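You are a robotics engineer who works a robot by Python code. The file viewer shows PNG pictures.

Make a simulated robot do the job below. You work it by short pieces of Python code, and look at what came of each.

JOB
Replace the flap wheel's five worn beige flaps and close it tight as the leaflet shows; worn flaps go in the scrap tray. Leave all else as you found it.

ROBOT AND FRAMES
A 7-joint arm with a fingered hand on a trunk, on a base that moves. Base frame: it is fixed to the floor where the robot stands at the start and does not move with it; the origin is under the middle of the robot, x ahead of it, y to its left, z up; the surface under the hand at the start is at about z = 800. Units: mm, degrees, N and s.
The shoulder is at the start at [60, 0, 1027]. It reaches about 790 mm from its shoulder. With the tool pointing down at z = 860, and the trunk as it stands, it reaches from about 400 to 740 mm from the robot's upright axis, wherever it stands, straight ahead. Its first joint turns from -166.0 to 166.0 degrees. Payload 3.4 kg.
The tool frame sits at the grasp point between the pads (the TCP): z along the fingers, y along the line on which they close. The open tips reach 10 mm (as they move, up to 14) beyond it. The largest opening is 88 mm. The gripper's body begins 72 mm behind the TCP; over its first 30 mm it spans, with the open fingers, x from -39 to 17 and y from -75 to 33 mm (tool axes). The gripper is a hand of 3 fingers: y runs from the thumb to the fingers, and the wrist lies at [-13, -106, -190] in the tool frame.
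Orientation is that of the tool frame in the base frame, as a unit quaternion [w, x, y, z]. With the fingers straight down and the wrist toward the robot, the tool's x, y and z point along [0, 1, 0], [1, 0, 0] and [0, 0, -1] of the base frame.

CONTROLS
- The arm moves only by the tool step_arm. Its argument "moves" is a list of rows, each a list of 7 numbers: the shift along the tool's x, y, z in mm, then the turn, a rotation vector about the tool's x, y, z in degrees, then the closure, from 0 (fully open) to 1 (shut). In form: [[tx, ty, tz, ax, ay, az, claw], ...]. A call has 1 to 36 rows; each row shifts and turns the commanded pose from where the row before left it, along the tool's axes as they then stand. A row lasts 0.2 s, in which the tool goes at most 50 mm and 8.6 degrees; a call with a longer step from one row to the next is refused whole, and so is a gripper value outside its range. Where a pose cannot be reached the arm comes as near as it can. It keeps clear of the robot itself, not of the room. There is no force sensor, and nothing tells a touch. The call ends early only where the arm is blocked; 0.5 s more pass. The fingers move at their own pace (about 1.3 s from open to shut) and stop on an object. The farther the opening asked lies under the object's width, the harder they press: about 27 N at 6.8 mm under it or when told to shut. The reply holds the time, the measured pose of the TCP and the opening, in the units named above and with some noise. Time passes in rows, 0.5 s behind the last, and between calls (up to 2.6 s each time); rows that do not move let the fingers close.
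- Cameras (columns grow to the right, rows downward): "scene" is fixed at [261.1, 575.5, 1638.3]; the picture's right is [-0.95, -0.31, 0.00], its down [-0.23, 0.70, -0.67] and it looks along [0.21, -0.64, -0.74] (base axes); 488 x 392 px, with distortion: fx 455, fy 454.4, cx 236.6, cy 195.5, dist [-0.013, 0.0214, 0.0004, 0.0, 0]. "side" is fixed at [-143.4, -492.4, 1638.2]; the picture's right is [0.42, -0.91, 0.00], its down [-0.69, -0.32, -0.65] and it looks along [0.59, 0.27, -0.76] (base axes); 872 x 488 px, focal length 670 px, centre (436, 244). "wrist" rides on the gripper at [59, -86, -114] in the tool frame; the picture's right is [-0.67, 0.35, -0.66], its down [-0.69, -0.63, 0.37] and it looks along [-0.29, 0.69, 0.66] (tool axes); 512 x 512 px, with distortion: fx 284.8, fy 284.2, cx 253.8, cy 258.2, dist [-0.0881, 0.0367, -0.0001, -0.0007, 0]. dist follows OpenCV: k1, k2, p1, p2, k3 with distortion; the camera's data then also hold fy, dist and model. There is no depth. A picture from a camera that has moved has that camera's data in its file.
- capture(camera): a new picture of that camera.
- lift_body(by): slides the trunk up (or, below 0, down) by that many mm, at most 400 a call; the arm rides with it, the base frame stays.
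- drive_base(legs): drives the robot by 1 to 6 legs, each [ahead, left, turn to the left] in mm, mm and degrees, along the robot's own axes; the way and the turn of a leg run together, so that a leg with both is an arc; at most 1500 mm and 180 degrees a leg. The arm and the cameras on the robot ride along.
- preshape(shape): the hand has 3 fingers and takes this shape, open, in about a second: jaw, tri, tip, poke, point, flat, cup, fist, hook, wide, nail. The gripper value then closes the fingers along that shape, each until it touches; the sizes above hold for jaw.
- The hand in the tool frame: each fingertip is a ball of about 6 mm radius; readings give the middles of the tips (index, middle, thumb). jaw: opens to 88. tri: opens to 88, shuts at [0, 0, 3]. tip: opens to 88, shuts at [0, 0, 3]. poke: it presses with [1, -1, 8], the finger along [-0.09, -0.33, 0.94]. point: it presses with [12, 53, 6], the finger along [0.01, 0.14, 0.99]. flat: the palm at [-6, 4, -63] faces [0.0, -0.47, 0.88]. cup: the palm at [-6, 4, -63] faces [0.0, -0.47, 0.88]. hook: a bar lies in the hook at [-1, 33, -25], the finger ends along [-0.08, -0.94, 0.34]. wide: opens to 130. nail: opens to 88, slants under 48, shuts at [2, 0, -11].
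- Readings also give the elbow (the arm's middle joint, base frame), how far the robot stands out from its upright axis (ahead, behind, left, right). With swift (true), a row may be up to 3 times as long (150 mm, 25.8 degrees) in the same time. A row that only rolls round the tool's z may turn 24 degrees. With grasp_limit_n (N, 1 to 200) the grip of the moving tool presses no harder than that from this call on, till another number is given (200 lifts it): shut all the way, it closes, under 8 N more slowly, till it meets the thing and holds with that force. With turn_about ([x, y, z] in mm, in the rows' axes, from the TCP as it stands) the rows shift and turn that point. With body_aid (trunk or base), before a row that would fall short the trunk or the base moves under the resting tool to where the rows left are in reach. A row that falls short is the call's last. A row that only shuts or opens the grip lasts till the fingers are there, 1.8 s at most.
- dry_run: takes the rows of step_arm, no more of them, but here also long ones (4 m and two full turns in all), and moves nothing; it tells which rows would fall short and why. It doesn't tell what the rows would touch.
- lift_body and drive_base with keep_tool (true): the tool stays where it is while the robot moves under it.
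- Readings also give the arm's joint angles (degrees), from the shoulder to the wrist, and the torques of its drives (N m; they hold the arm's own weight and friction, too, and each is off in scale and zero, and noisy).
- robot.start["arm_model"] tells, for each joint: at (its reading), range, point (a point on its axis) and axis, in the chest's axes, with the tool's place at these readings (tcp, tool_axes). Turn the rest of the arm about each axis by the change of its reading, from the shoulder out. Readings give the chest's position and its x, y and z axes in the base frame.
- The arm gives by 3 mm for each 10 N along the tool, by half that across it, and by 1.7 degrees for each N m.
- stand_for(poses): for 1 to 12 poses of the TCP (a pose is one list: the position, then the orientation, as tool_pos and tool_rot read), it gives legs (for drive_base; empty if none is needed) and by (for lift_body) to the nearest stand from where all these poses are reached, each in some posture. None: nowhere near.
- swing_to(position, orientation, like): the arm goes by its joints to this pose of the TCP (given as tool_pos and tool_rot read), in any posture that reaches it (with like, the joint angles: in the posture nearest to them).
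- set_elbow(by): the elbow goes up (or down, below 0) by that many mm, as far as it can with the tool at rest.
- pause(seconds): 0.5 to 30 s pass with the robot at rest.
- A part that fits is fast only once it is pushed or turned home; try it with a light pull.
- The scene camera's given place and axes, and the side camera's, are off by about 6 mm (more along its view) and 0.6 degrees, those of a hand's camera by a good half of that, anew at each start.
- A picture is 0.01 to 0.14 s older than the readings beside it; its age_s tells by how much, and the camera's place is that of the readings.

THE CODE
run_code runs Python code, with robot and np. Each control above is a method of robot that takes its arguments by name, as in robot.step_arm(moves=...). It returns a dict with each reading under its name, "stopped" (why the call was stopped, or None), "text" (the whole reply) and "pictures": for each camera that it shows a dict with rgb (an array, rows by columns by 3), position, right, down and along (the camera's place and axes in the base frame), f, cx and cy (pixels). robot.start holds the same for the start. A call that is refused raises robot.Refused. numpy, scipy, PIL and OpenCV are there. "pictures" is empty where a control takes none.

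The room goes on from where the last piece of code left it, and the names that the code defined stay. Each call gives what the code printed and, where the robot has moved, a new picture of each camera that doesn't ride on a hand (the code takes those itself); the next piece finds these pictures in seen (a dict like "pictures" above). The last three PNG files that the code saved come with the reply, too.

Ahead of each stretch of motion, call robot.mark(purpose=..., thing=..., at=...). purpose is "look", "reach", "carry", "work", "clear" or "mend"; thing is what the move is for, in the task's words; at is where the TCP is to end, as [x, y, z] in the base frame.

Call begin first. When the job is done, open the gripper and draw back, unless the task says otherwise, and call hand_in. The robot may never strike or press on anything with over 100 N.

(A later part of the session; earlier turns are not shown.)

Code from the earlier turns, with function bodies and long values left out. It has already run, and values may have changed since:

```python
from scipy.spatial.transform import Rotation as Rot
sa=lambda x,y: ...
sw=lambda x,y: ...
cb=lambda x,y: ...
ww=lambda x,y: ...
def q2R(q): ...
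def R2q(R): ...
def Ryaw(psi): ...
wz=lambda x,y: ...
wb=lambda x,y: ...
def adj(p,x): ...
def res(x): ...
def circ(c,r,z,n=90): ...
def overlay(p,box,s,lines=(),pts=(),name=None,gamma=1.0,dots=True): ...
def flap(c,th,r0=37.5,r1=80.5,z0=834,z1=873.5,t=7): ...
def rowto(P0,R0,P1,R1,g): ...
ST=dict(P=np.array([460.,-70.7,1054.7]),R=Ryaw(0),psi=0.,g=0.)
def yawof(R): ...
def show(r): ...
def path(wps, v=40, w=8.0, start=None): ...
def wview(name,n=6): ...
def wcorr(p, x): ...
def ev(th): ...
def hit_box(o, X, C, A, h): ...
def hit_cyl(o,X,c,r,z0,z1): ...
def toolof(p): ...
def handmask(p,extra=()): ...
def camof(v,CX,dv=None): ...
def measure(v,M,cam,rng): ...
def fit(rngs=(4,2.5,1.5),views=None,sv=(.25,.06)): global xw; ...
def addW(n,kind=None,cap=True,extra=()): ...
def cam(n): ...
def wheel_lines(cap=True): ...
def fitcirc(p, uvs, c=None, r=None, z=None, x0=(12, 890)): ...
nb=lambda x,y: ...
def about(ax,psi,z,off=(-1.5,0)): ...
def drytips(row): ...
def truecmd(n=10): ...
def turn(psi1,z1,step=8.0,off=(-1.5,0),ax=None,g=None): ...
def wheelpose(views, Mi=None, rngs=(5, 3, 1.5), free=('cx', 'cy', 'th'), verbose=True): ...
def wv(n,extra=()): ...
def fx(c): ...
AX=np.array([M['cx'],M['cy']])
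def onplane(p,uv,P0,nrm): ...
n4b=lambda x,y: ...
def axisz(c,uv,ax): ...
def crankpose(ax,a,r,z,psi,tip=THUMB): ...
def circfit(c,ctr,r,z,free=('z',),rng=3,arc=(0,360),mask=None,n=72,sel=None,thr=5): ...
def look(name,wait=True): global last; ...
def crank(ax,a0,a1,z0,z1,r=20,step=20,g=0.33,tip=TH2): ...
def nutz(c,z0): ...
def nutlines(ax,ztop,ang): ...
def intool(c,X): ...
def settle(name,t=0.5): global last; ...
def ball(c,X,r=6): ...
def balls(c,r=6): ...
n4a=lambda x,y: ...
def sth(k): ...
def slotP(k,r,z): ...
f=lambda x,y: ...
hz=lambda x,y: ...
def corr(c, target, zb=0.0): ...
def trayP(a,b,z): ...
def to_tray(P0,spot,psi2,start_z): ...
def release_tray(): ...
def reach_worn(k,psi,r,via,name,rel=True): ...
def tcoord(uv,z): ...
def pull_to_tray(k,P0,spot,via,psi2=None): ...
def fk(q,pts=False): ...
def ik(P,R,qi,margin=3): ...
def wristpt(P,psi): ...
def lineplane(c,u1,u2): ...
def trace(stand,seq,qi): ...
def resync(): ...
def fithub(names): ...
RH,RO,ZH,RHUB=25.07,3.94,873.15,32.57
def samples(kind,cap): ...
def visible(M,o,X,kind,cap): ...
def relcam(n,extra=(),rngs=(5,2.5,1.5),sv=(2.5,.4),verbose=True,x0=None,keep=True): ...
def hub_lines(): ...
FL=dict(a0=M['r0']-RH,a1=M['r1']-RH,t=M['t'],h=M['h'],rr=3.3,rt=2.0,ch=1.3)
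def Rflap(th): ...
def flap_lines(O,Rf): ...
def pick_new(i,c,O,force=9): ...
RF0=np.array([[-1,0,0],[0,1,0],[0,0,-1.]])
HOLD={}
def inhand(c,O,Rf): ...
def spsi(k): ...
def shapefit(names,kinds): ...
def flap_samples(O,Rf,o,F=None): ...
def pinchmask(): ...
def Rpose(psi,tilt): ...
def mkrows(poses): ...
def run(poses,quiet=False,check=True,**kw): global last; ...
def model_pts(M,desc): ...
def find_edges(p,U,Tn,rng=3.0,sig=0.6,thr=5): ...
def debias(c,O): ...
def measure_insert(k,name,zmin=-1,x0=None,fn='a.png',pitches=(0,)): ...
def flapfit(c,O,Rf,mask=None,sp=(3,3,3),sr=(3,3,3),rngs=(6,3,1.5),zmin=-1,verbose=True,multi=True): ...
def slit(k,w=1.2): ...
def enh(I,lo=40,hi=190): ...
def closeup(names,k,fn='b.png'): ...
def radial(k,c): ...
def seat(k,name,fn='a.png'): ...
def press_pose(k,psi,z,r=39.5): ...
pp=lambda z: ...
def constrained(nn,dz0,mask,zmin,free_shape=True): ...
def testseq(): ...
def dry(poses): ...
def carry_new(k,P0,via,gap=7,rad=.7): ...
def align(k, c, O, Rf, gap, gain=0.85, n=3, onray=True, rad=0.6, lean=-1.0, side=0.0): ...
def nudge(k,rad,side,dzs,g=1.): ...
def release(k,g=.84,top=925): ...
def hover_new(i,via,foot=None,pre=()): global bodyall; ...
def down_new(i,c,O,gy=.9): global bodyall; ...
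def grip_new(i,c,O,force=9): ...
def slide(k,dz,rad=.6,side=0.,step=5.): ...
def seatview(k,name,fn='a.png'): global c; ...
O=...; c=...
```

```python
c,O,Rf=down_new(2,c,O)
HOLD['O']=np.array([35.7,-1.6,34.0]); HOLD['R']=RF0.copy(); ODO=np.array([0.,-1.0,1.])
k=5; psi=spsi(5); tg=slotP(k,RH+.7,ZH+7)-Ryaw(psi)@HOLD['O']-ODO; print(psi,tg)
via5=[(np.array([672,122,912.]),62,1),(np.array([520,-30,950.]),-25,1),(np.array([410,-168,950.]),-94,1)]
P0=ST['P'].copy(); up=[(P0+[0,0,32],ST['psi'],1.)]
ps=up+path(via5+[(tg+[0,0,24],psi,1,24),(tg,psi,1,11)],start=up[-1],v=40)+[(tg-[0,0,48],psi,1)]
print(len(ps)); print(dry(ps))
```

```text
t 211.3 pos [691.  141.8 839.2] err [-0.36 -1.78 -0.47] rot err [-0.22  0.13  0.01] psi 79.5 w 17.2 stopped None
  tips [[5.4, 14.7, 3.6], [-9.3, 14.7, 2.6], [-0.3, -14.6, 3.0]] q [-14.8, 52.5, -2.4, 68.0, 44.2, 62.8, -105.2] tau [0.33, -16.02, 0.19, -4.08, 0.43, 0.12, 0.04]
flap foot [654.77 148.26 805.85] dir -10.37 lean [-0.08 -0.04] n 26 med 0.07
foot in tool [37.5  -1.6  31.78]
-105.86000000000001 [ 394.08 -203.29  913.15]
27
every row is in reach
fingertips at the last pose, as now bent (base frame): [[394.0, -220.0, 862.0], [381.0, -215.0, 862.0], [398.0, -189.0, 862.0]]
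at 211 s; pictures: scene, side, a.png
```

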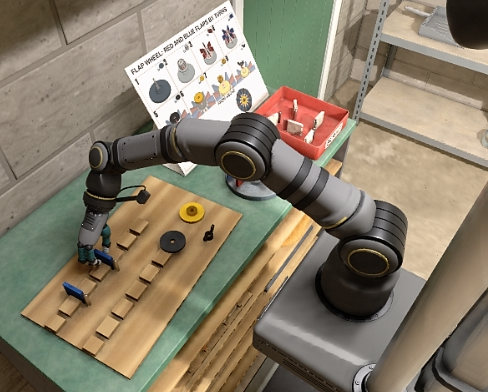

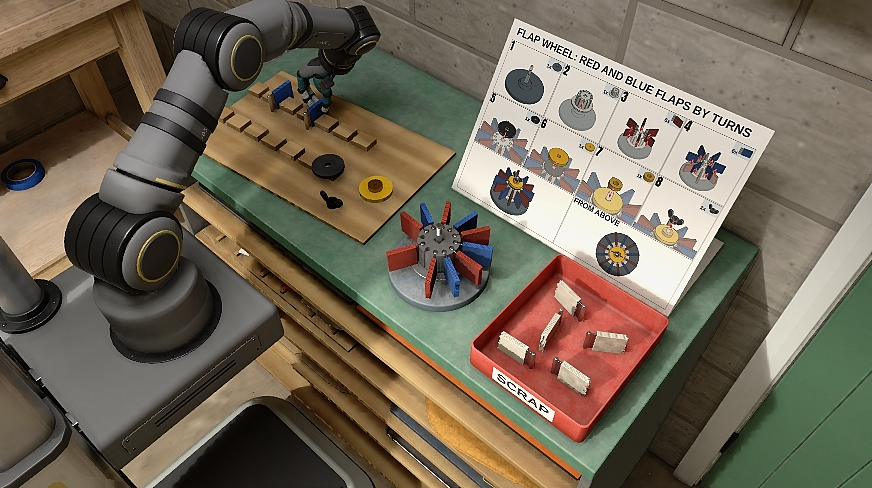

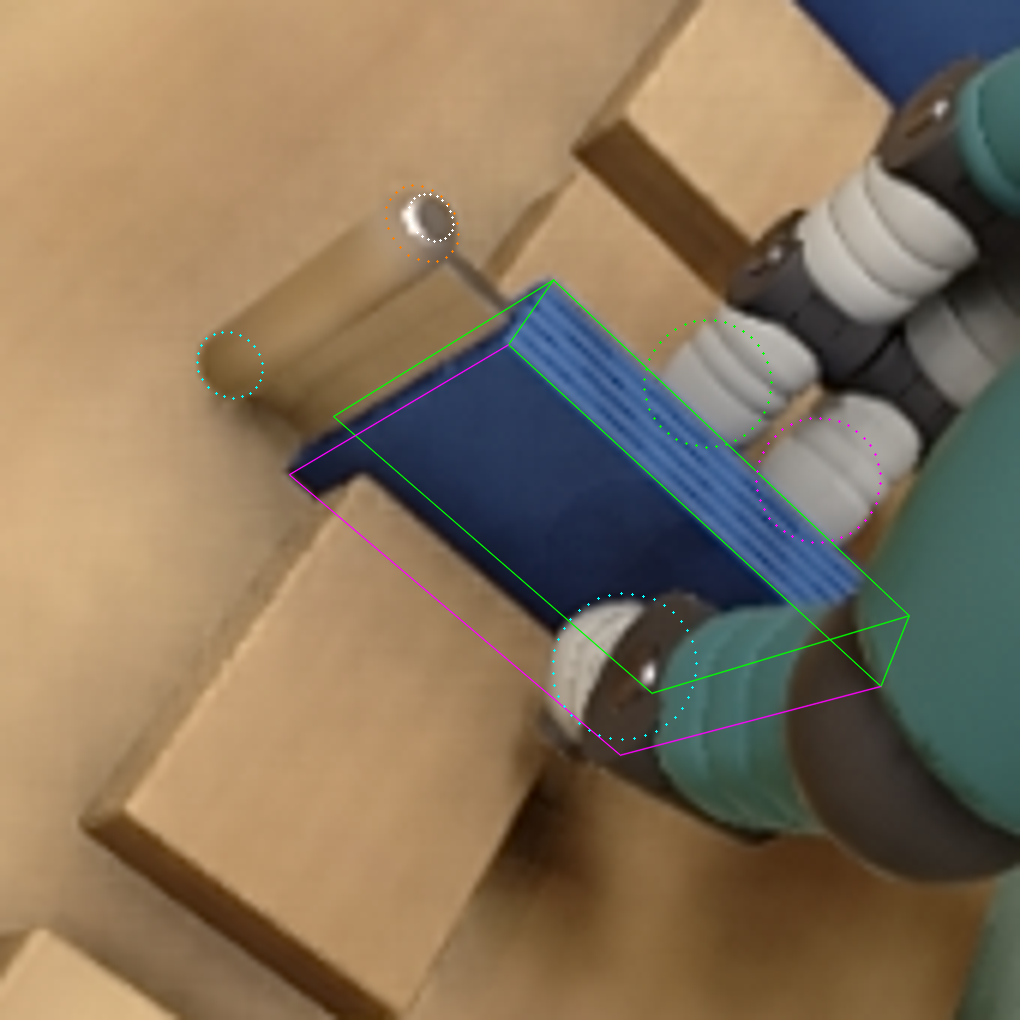

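```python
def carry_new(k,P0,via,gap=7,rad=.7,tilt=np.array([-1.2,1.7,0])):
    psi0=ST['psi']; psi=spsi(k)-.8; tg=slotP(k,RH+rad,ZH+gap)-Rpose(psi,tilt)@HOLD['O']-ODO
    robot.mark(purpose='carry',thing='new %s flap'%('red' if k%2==0 else 'blue'),at=list(tg-[0,0,gap+39]))
    up=[(P0+[0,0,z],psi0,1.0) for z in(3,9,18,32)]
    ps=path(via+[(tg+[0,0,24],psi,1,24),(tg,psi,1,11)],start=up[-1],v=40); n=len(ps)
    run([u+(tilt*0,) for u in up]+[q+(tilt*min(1,(i+1)/(n-3)),) for i,q in enumerate(ps)])
P0=grip_new(2,c,O)
HOLD['O']=np.array([35.7,-1.6,33.8]); HOLD['R']=Rot.from_rotvec(np.radians([1.4,-2.8,0])).as_matrix()@RF0
carry_new(5,P0,via5)
c,O,Rf=measure_insert(5,'i5a')
```

```text
t 213.1 pos [692.1 142.8 839.9] err [ 0.81 -0.43  0.23] rot err [-0.22  0.13 -0.1 ] psi 79.5 w 8.8 stopped None
  tips [[5.1, 6.0, 3.0], [-8.3, 10.1, 2.0], [0.5, -10.2, 1.8]] q [-14.8, 52.3, -2.3, 68.3, 44.2, 62.7, -105.3] tau [0.18, -16.51, 0.09, -3.8, 0.38, 0.03, 0.0]
t 219.4 pos [ 393.9 -203.1  911.5] err [ 0.45 -1.25 -0.4 ] rot err [0.11 0.35 0.22] psi -106.7 w 6.8 stopped None
  tips [[5.1, 6.0, 3.0], [-10.5, 8.3, 1.9], [0.5, -10.2, 1.8]] q [40.1, 0.2, 22.6, 133.4, -54.0, 46.2, 111.2] tau [-0.16, -6.92, -0.22, -3.29, -0.37, 0.01, 0.12]
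i5a hand true [ 395.05 -205.03  912.87] yaw -105.65 true-read [ 1.64 -2.02  1.71  0.03  0.11  0.93] n 314 med 0.3 play [ 1.4  0.4 -5.   0.   0.1  0.3 -0.  -1.   0.5 -5.1]
in hand: foot [35.68 -4.84 34.41] turn about tool xyz [ 0.53 -3.06 -4.64]
score 43 foot-hole: radial -1.19 side -2.44 height 6.43 | along the ray radial -0.48 side 1.22 | lean radial -1.82 side -0.86 yaw 4.82
at 219 s; pictures: scene, side, a.png
```

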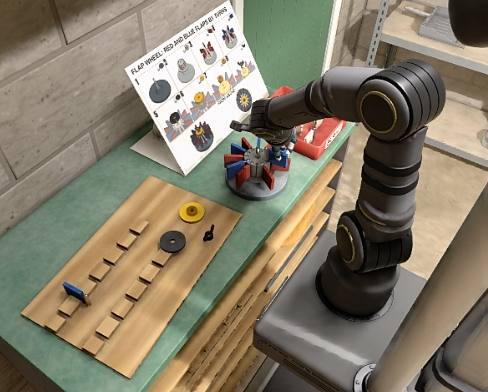

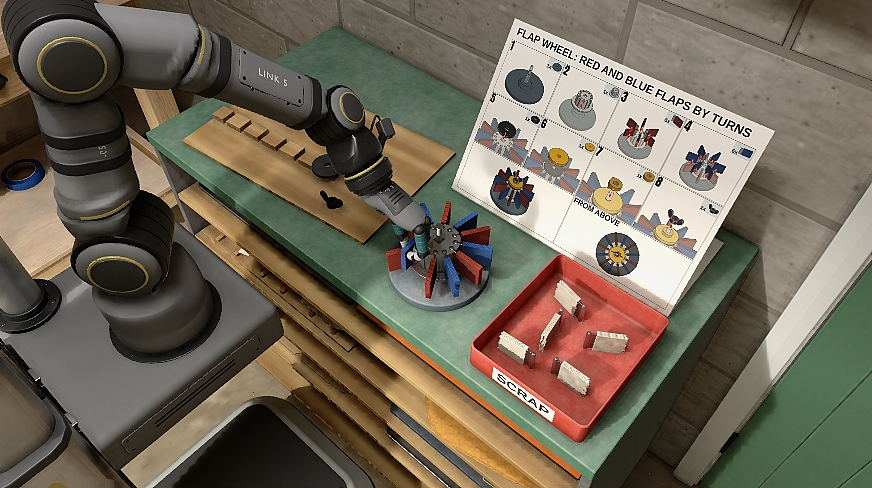

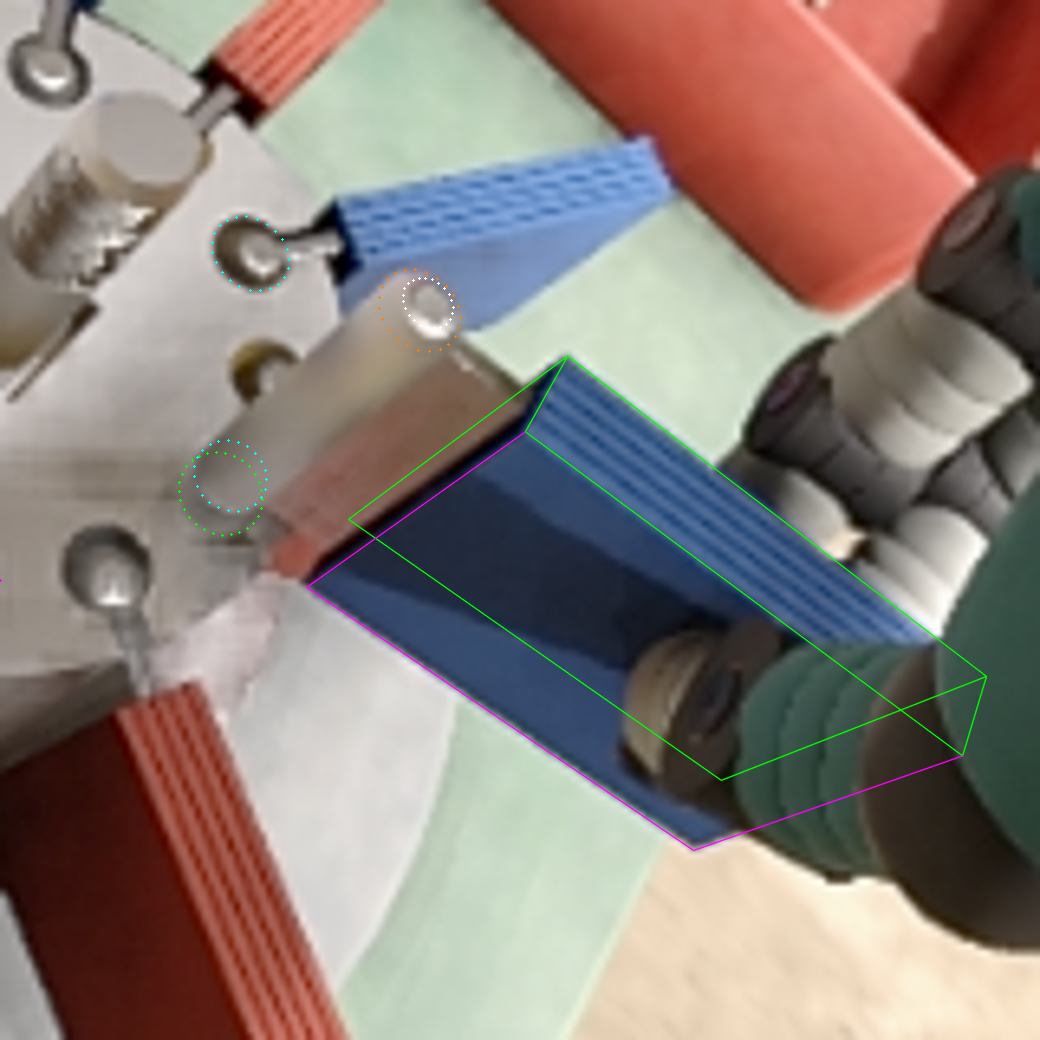

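```python
run(align(5,c,O,Rf,2.5,onray=False,side=-.3))
c,O,Rf=measure_insert(5,'i5b',x0=c['x'])
```

```text
shift [-2.32  0.81 -4.44] psi -110.77 tilt [-0.54  2.4   0.02]
t 220.3 pos [ 391.5 -202.   906.6] err [ 0.36 -0.95 -0.86] rot err [-0.07 -0.02 -0.08] psi -110.8 w 6.8 stopped None
  tips [[5.1, 6.0, 3.0], [-10.5, 8.3, 1.9], [0.5, -10.2, 1.8]] q [39.9, 1.5, 22.5, 132.9, -53.3, 47.6, 115.2] tau [0.3, -6.43, -0.18, -3.41, -0.42, 0.02, 0.09]
i5b hand true [ 393.22 -204.34  908.17] yaw -109.83 true-read [-0.02 -2.16  1.32 -0.08  0.17  0.95] n 312 med 0.29 play [ 1.4  0.6 -5.   0.   0.1  0.3 -0.1 -1.   0.6 -5.1]
in hand: foot [35.87 -5.27 33.97] turn about tool xyz [ 0.6  -2.92 -4.95]
score 48 foot-hole: radial -0.29 side -0.69 height 2.90 | along the ray radial 0.09 side 0.88 | lean radial -0.66 side -0.08 yaw 0.99
at 220 s; pictures: scene, side, a.png
```

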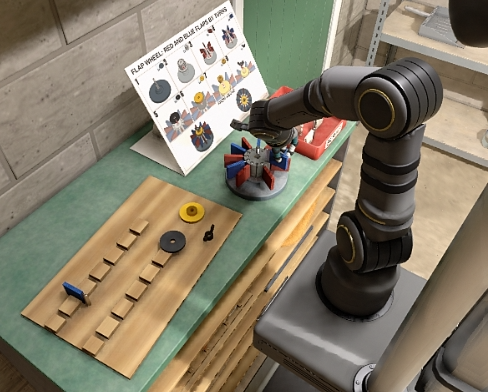

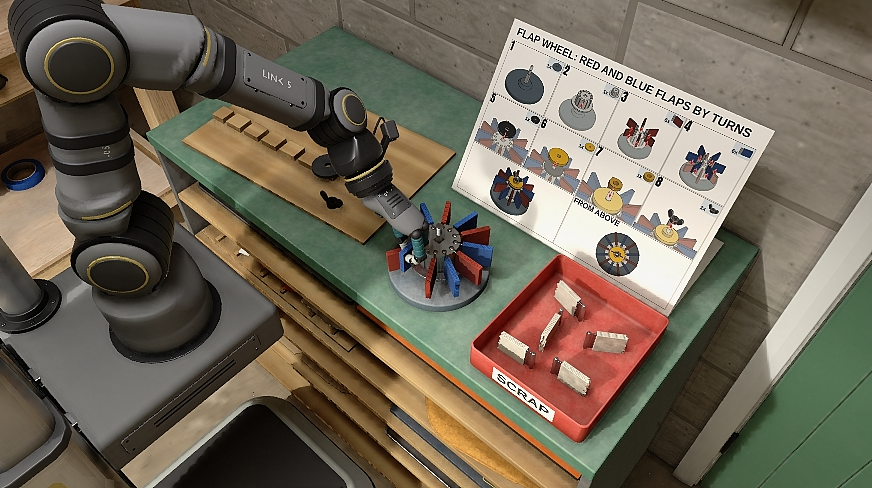

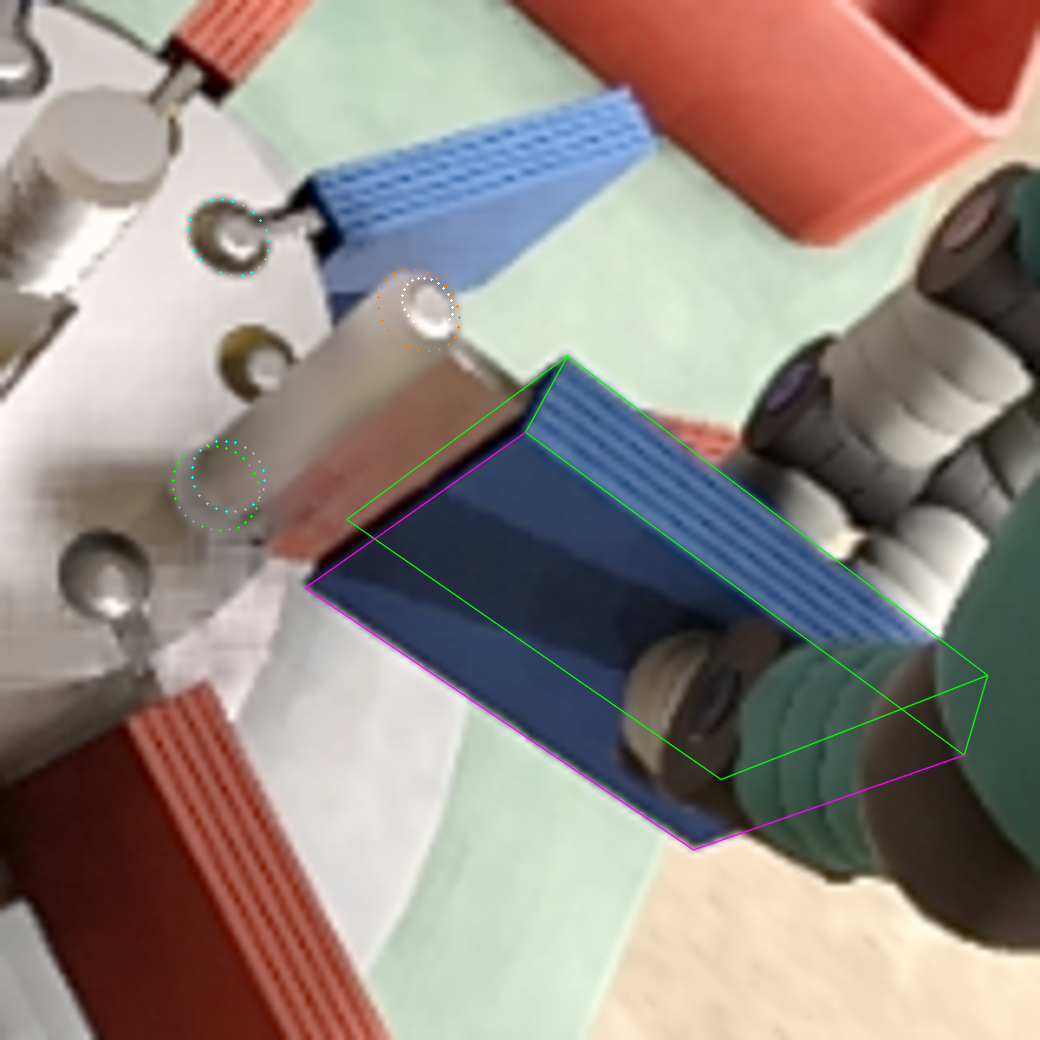

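```python
nudge(5,.9,.6,[-1,-3,-5.3,-7.5])
c,O,Rf=measure_insert(5,'i5c',x0=c['x'],zmin=8,pitches=(0,3))
```

```text
t 221.4 pos [ 389.8 -202.2  899.8] err [-0.31 -0.82 -0.16] rot err [-0.1  -0.13  0.17] psi -110.8 w 6.8 stopped None
  tips [[4.9, 5.1, 3.6], [-10.5, 8.3, 1.9], [0.5, -10.2, 1.8]] q [39.9, 2.3, 22.3, 133.5, -54.8, 46.8, 116.9] tau [-0.13, -6.51, 0.1, -3.22, -0.39, 0.14, 0.12]
i5c hand true [ 391.83 -204.97  901.74] yaw -109.77 true-read [ 0.44 -1.45  0.74 -0.08  0.17  1.  ] n 310 med 0.3 play [ 1.4  0.6 -5.   0.1 -0.4  0.3 -0.  -1.   0.5 -5.2]
in hand: foot [36.49 -6.57 32.71] turn about tool xyz [ 0.94 -1.15 -6.32]
score 43 foot-hole: radial 0.28 side -1.00 height -2.28 | along the ray radial -0.06 side -2.24 | lean radial 1.09 side 0.18 yaw 2.43
at 221 s; pictures: scene, side, a.png
```

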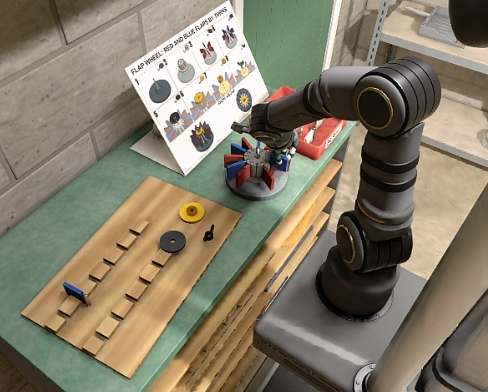

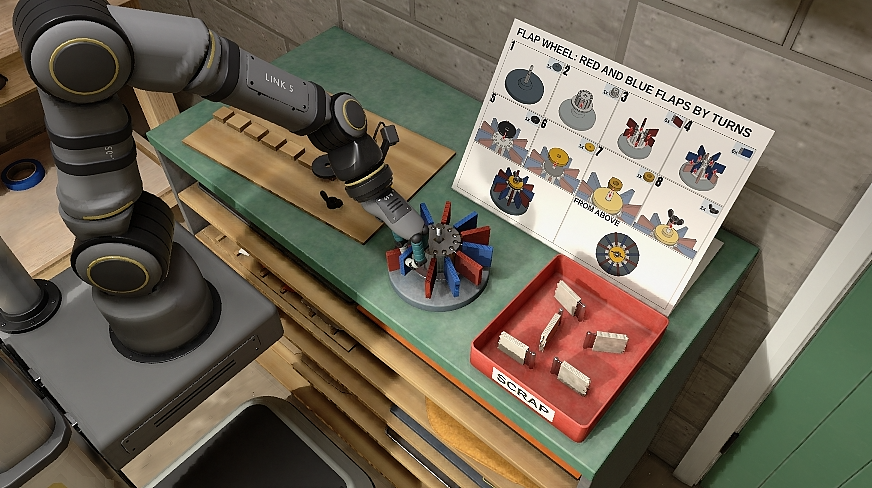

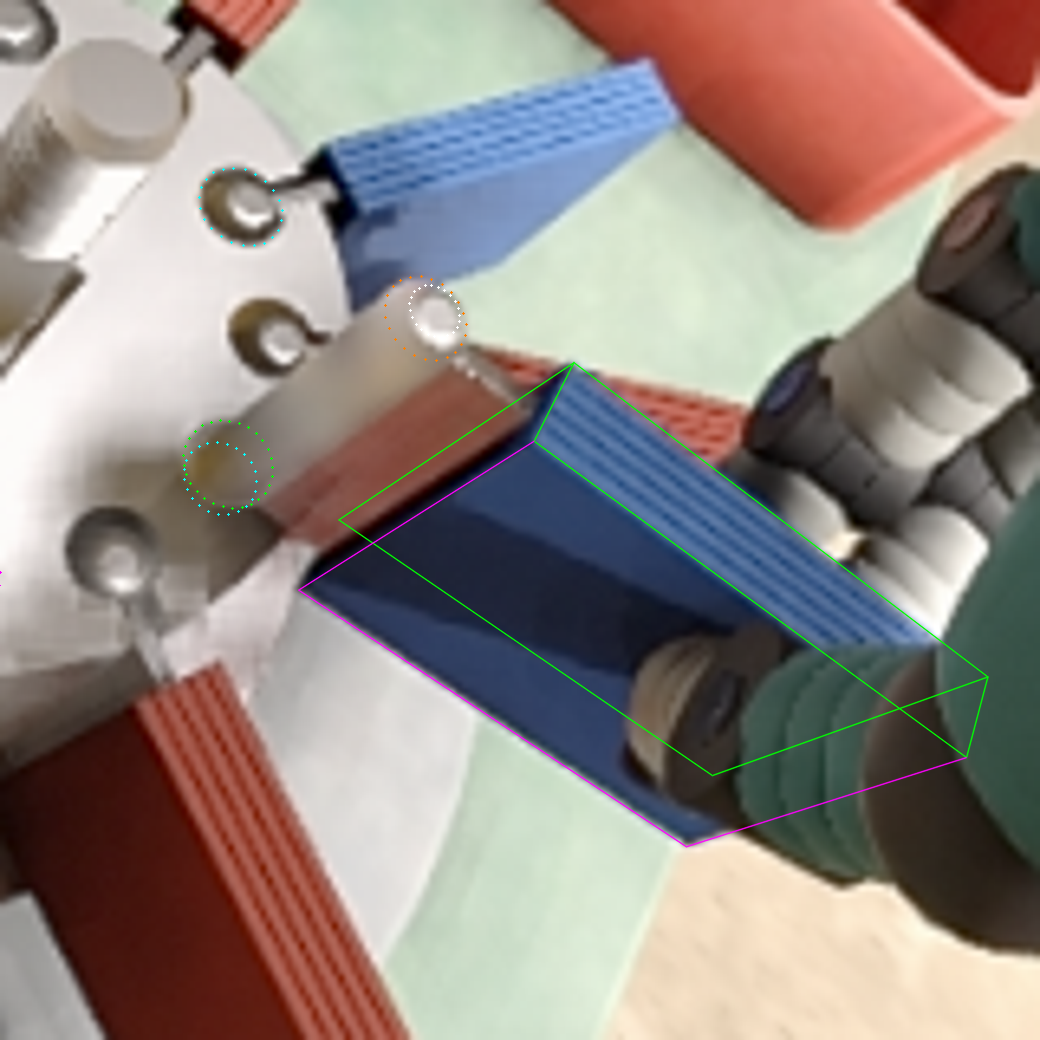

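```python
nudge(5,-.7,-.2,[-1.5,-4,-7,-10])
c,O,Rf=measure_insert(5,'i5d',x0=c['x'],zmin=17,pitches=(-2,1,4))
```

```text
t 222.5 pos [ 389.7 -202.6  890.2] err [-1.14 -1.22  0.24] rot err [-0.17  0.12  0.17] psi -110.8 w 6.8 stopped None
  tips [[4.9, 5.1, 3.6], [-10.5, 8.3, 1.9], [0.5, -10.2, 1.8]] q [39.5, 4.2, 22.2, 133.8, -57.2, 46.2, 119.6] tau [-0.05, -6.73, -0.01, -3.15, -0.38, 0.11, 0.1]
i5d hand true [ 392.43 -204.9   891.78] yaw -109.84 true-read [ 0.57 -2.12  2.07 -0.09  0.23  0.85] n 308 med 0.31 play [ 1.3  0.4 -5.1 -0.  -0.5  0.2 -0.1 -1.1  0.6 -5.1]
in hand: foot [35.9  -6.34 33.51] turn about tool xyz [ 0.79 -2.37 -6.12]
score 43 foot-hole: radial 0.22 side -0.98 height -13.07 | along the ray radial -1.45 side -8.03 | lean radial -0.16 side 0.06 yaw 2.16
at 222 s; pictures: scene, side, a.png
```

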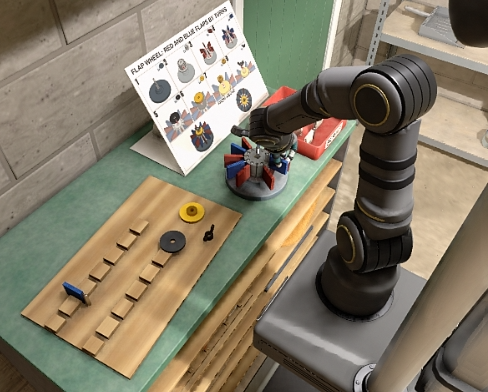

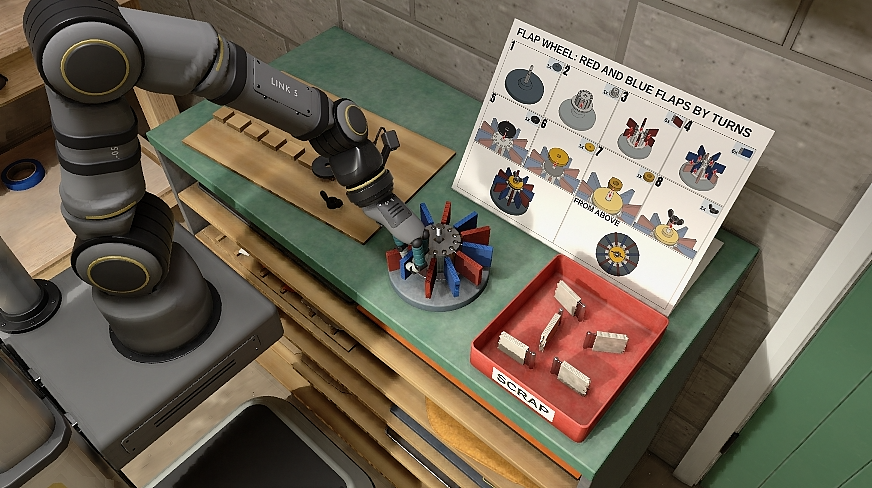

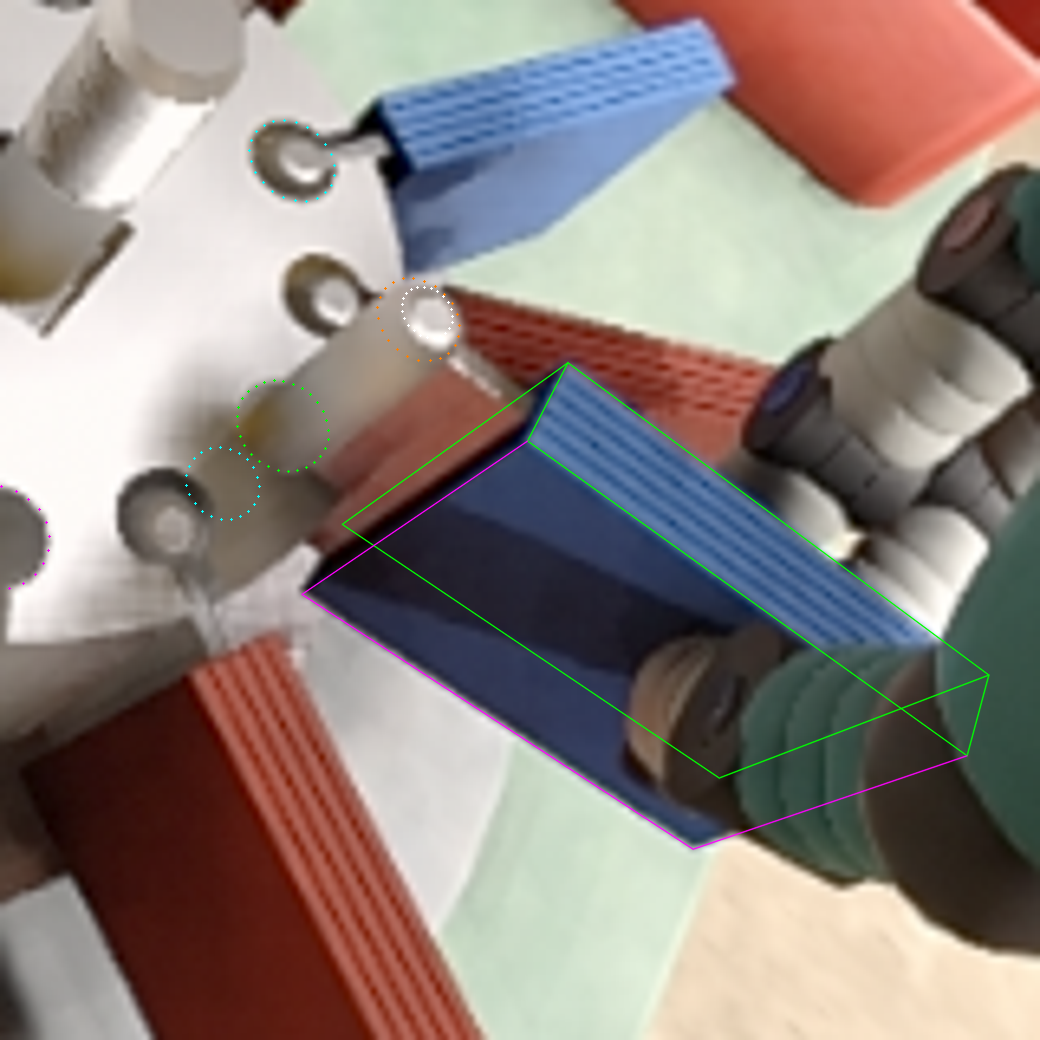

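```python
slide(5,-20,-.1)
seatview(5,'i5e')
```

```text
t 223.6 pos [ 390.3 -202.3  869.6] err [-0.63 -0.89 -0.36] rot err [-0.06  0.1   0.17] psi -110.8 w 6.8 stopped None
  tips [[4.9, 5.1, 3.6], [-10.5, 8.3, 1.9], [0.5, -10.2, 1.8]] q [38.7, 8.2, 21.6, 134.3, -62.1, 45.0, 125.5] tau [-0.23, -7.34, 0.14, -2.94, -0.35, 0.15, 0.11]
i5e hand true [ 393.02 -205.09  870.44] yaw -109.77 true-read [ 0.4  -1.59  0.44 -0.02  0.08  0.84] n 310 med 0.32 play [ 1.5  0.6 -5.  -0.1 -0.3  0.2 -0.1 -1.   0.7 -4.9]
foot above seat if unslipped 4.5 TCP r 62.3
at 224 s; pictures: scene, side, a.png
```

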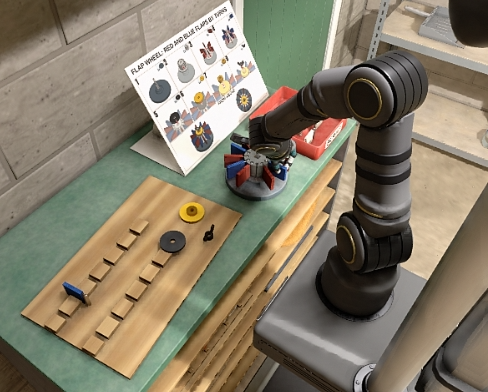

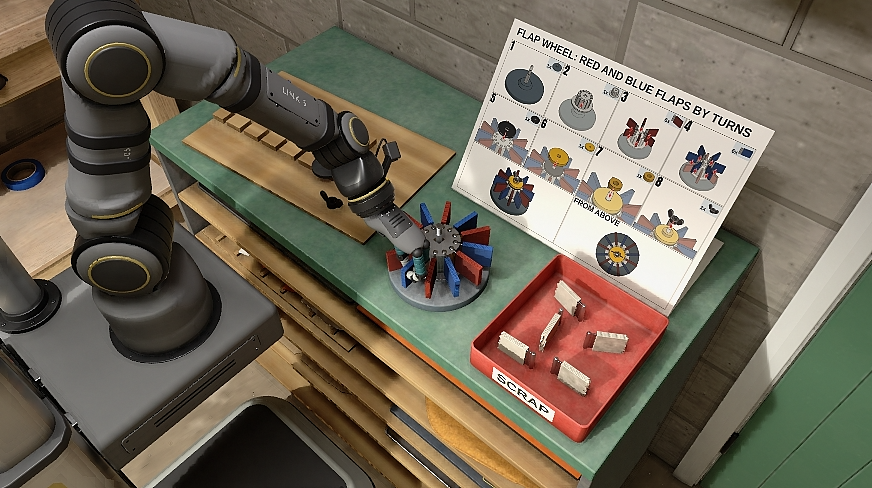

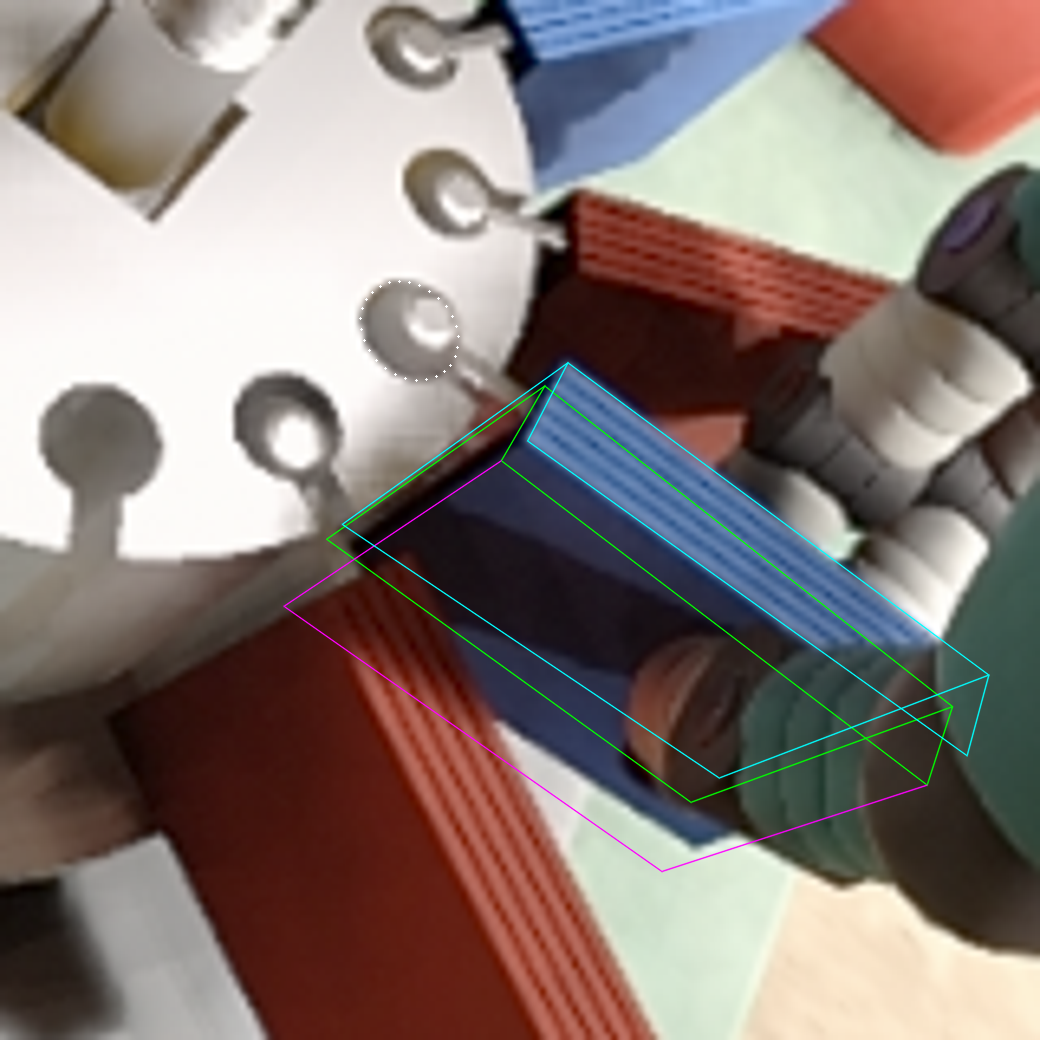

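```python
slide(5,-6.8,0,step=2.5)
seatview(5,'i5f')
```

```text
t 224.7 pos [ 390.2 -202.8  865. ] err [-0.73 -1.39  1.84] rot err [-0.19  0.01  0.17] psi -110.8 w 6.5 stopped None
  tips [[4.9, 5.1, 3.6], [-8.4, 9.2, 1.8], [0.5, -10.2, 1.8]] q [38.5, 9.1, 21.3, 134.5, -63.5, 44.7, 127.0] tau [-0.02, -6.95, 0.31, -2.31, -0.03, -0.02, 0.02]
i5f hand true [ 392.67 -205.2   865.49] yaw -109.76 true-read [ 2.11 -2.19 -0.69  0.01  0.1   0.9 ] n 311 med 0.32 play [ 1.4  0.7 -5.  -0.1 -0.2  0.1 -0.  -1.1  0.6 -4.9]
foot above seat if unslipped -0.4 TCP r 62.6
at 225 s; pictures: scene, side, a.png
```

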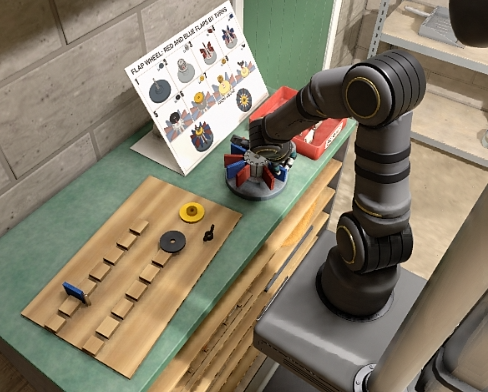

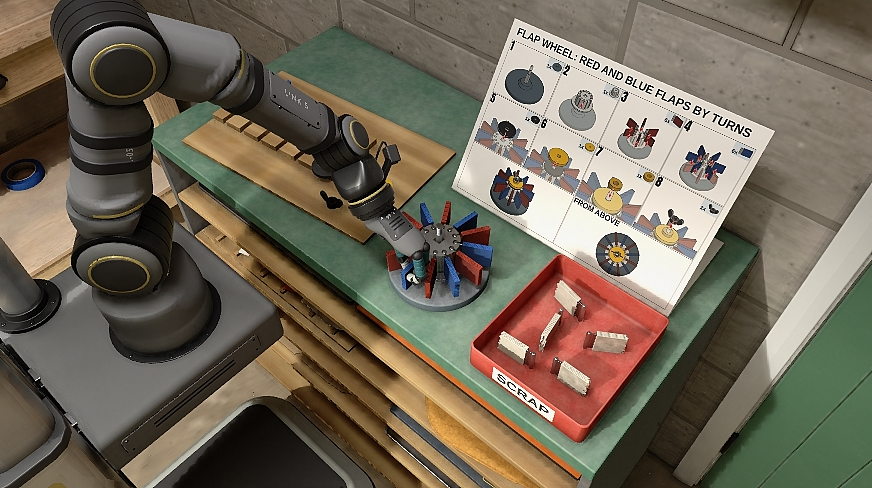

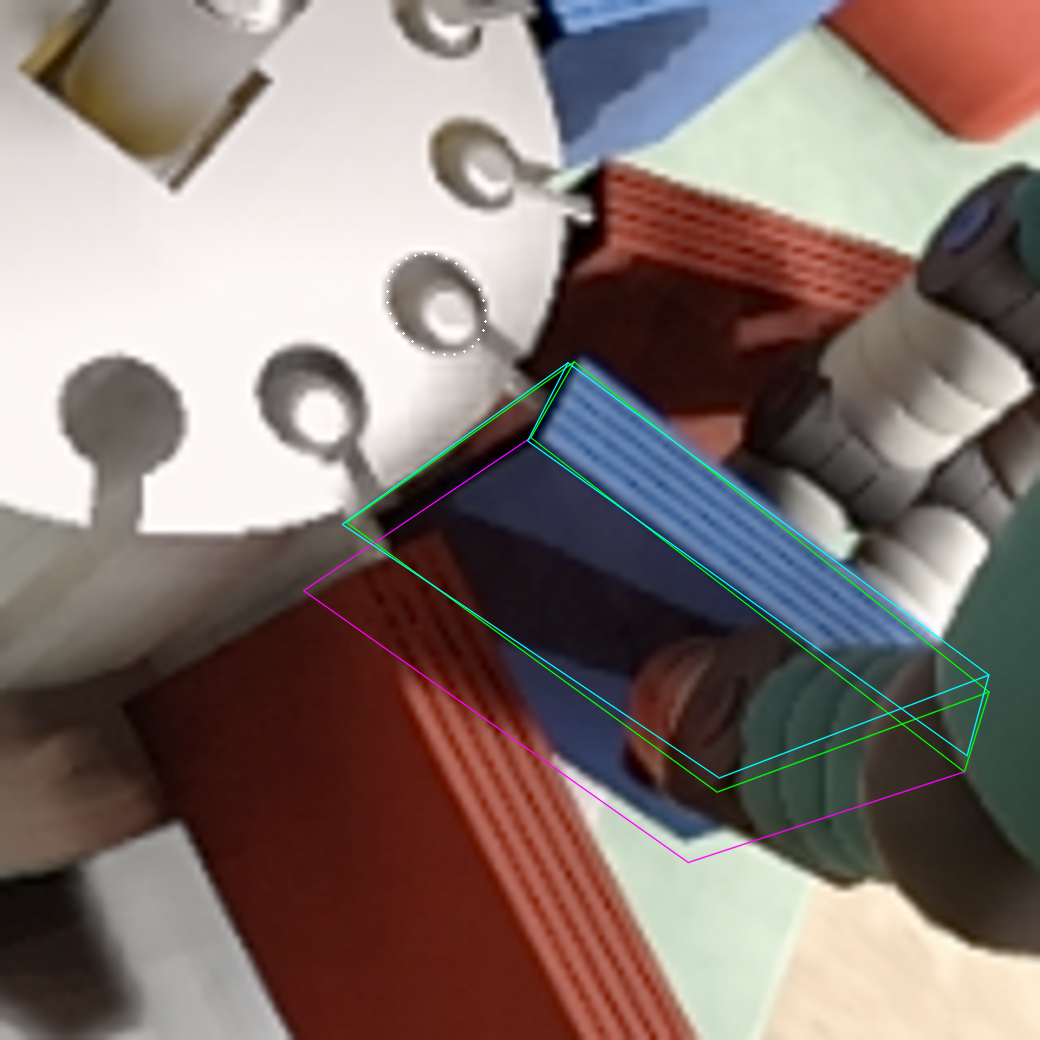

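```python
release(5)
c,O,Rf=hover_new(3,[(np.array([405,-180,930.]),-98,.8),(np.array([540,10,935.]),-15,.8),(np.array([685,200,910.]),66,.8)])
```

```text
t 231.6 pos [706.2 233.  864.8] err [-1.04  0.31 -1.2 ] rot err [ 0.   0.  -0.1] psi 79.5 w 16.6 stopped None
  tips [[5.0, 14.4, 4.0], [-9.8, 15.0, 3.3], [-0.2, -15.0, 2.6]] q [-18.4, 54.8, 8.9, 59.6, 33.2, 59.1, -89.4] tau [0.31, -17.33, 1.54, -3.89, 0.48, -0.07, 0.01]
flap foot [672.21 236.77 806.27] dir -11.05 lean [-0.52  0.14] n 32 med 0.26
foot in tool [36.43  0.02 59.15]
at 232 s; pictures: scene, side, a.png
```

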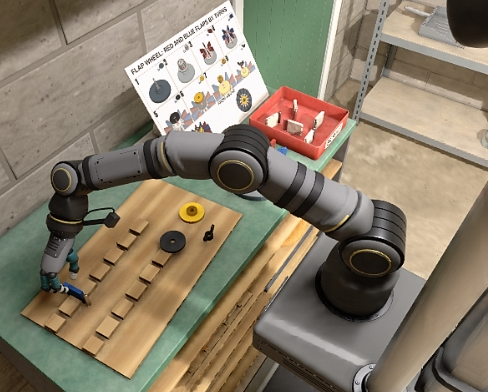

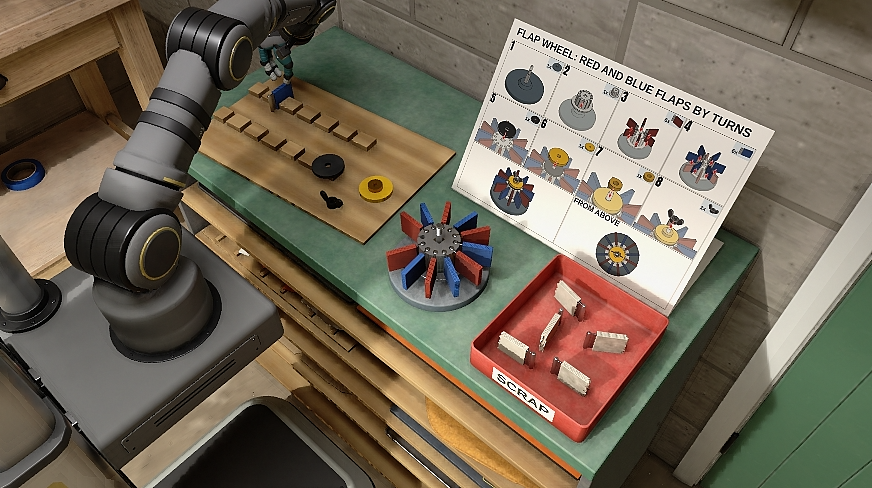

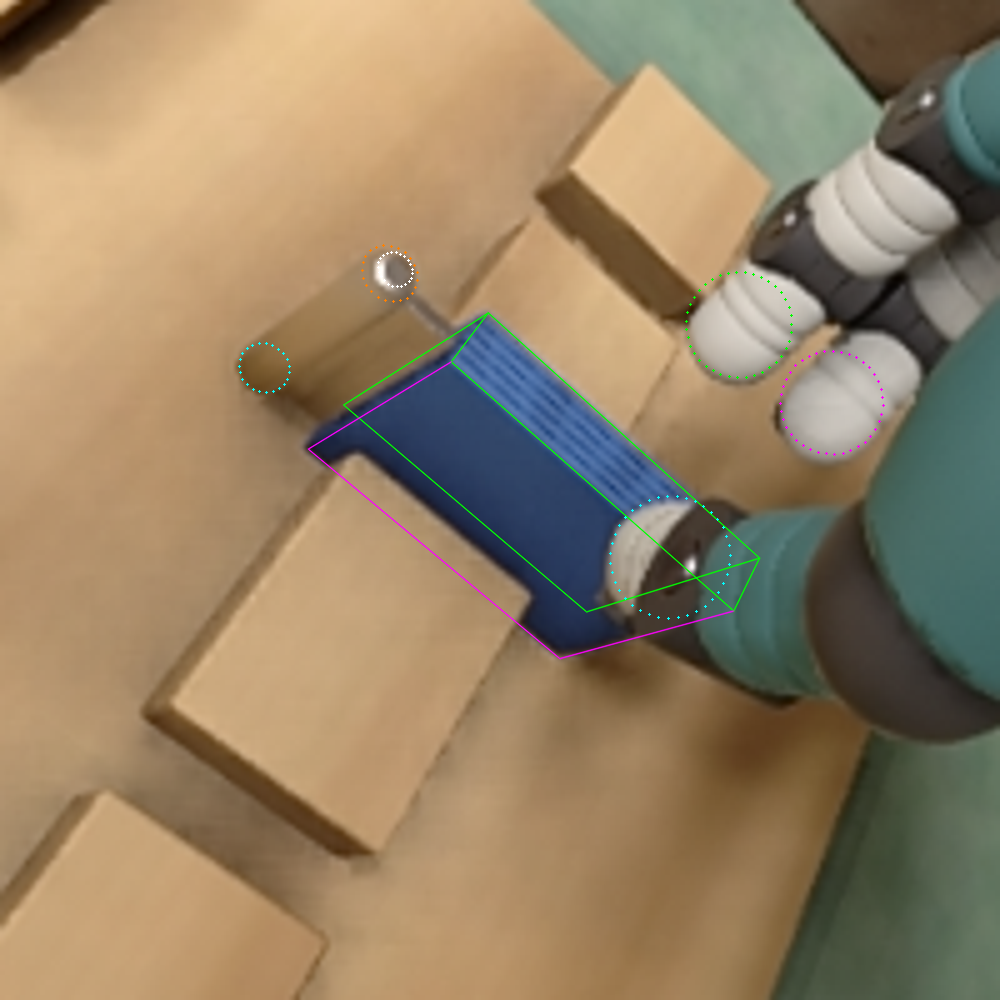

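```python
c,O,Rf=down_new(3,c,O)
HOLD['O']=np.array([35.7,-2.5,33.8]); HOLD['R']=Rot.from_rotvec(np.radians([1.2,-2.8,-1])).as_matrix()@RF0; ODO=np.array([.8,-1.6,1.])
k=3; print(spsi(3))
via3=[(np.array([690,215,912.]),58,1),(np.array([560,40,945.]),-50,1),(np.array([450,-130,948.]),-153,1)]
for dp in(0,-7):
    psi=spsi(3)+dp; tg=slotP(k,RH+.7,ZH+7)-Ryaw(psi)@HOLD['O']-ODO; print(psi,tg)
    P0=ST['P'].copy(); up=[(P0+[0,0,32],ST['psi'],1.)]
    ps=up+path(via3+[(tg+[0,0,24],psi,1,24),(tg,psi,1,11)],start=up[-1],v=40)+[(tg-[0,0,49],psi,1)]
    print(len(ps)); print(dry(ps[:36]))
```

```text
t 233.0 pos [708.3 234.1 839.1] err [ 0.45  0.59 -0.45] rot err [ 0.   0.  -0.1] psi 79.5 w 16.6 stopped None
  tips [[5.0, 14.4, 4.0], [-9.8, 15.0, 3.3], [-0.2, -15.0, 2.6]] q [-18.1, 57.6, 9.5, 59.8, 33.4, 56.6, -91.2] tau [-0.05, -16.64, 1.4, -3.9, 0.42, -0.02, 0.02]
flap foot [670.2  239.19 806.12] dir -10.47 lean [-0.27  0.13] n 28 med 0.25
foot in tool [36.66 -0.82 33.25]
-165.86
-165.86 [ 435.41 -158.95  912.95]
34
every row is in reach
fingertips at the last pose, as now bent (base frame): [[422.0, -168.0, 860.0], [418.0, -155.0, 861.0], [449.0, -156.0, 862.0]]
-172.86 [ 439.64 -157.85  912.95]
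35
every row is in reach
fingertips at the last pose, as now bent (base frame): [[426.0, -166.0, 860.0], [423.0, -152.0, 861.0], [454.0, -157.0, 862.0]]
at 233 s; pictures: scene, side, a.png
```

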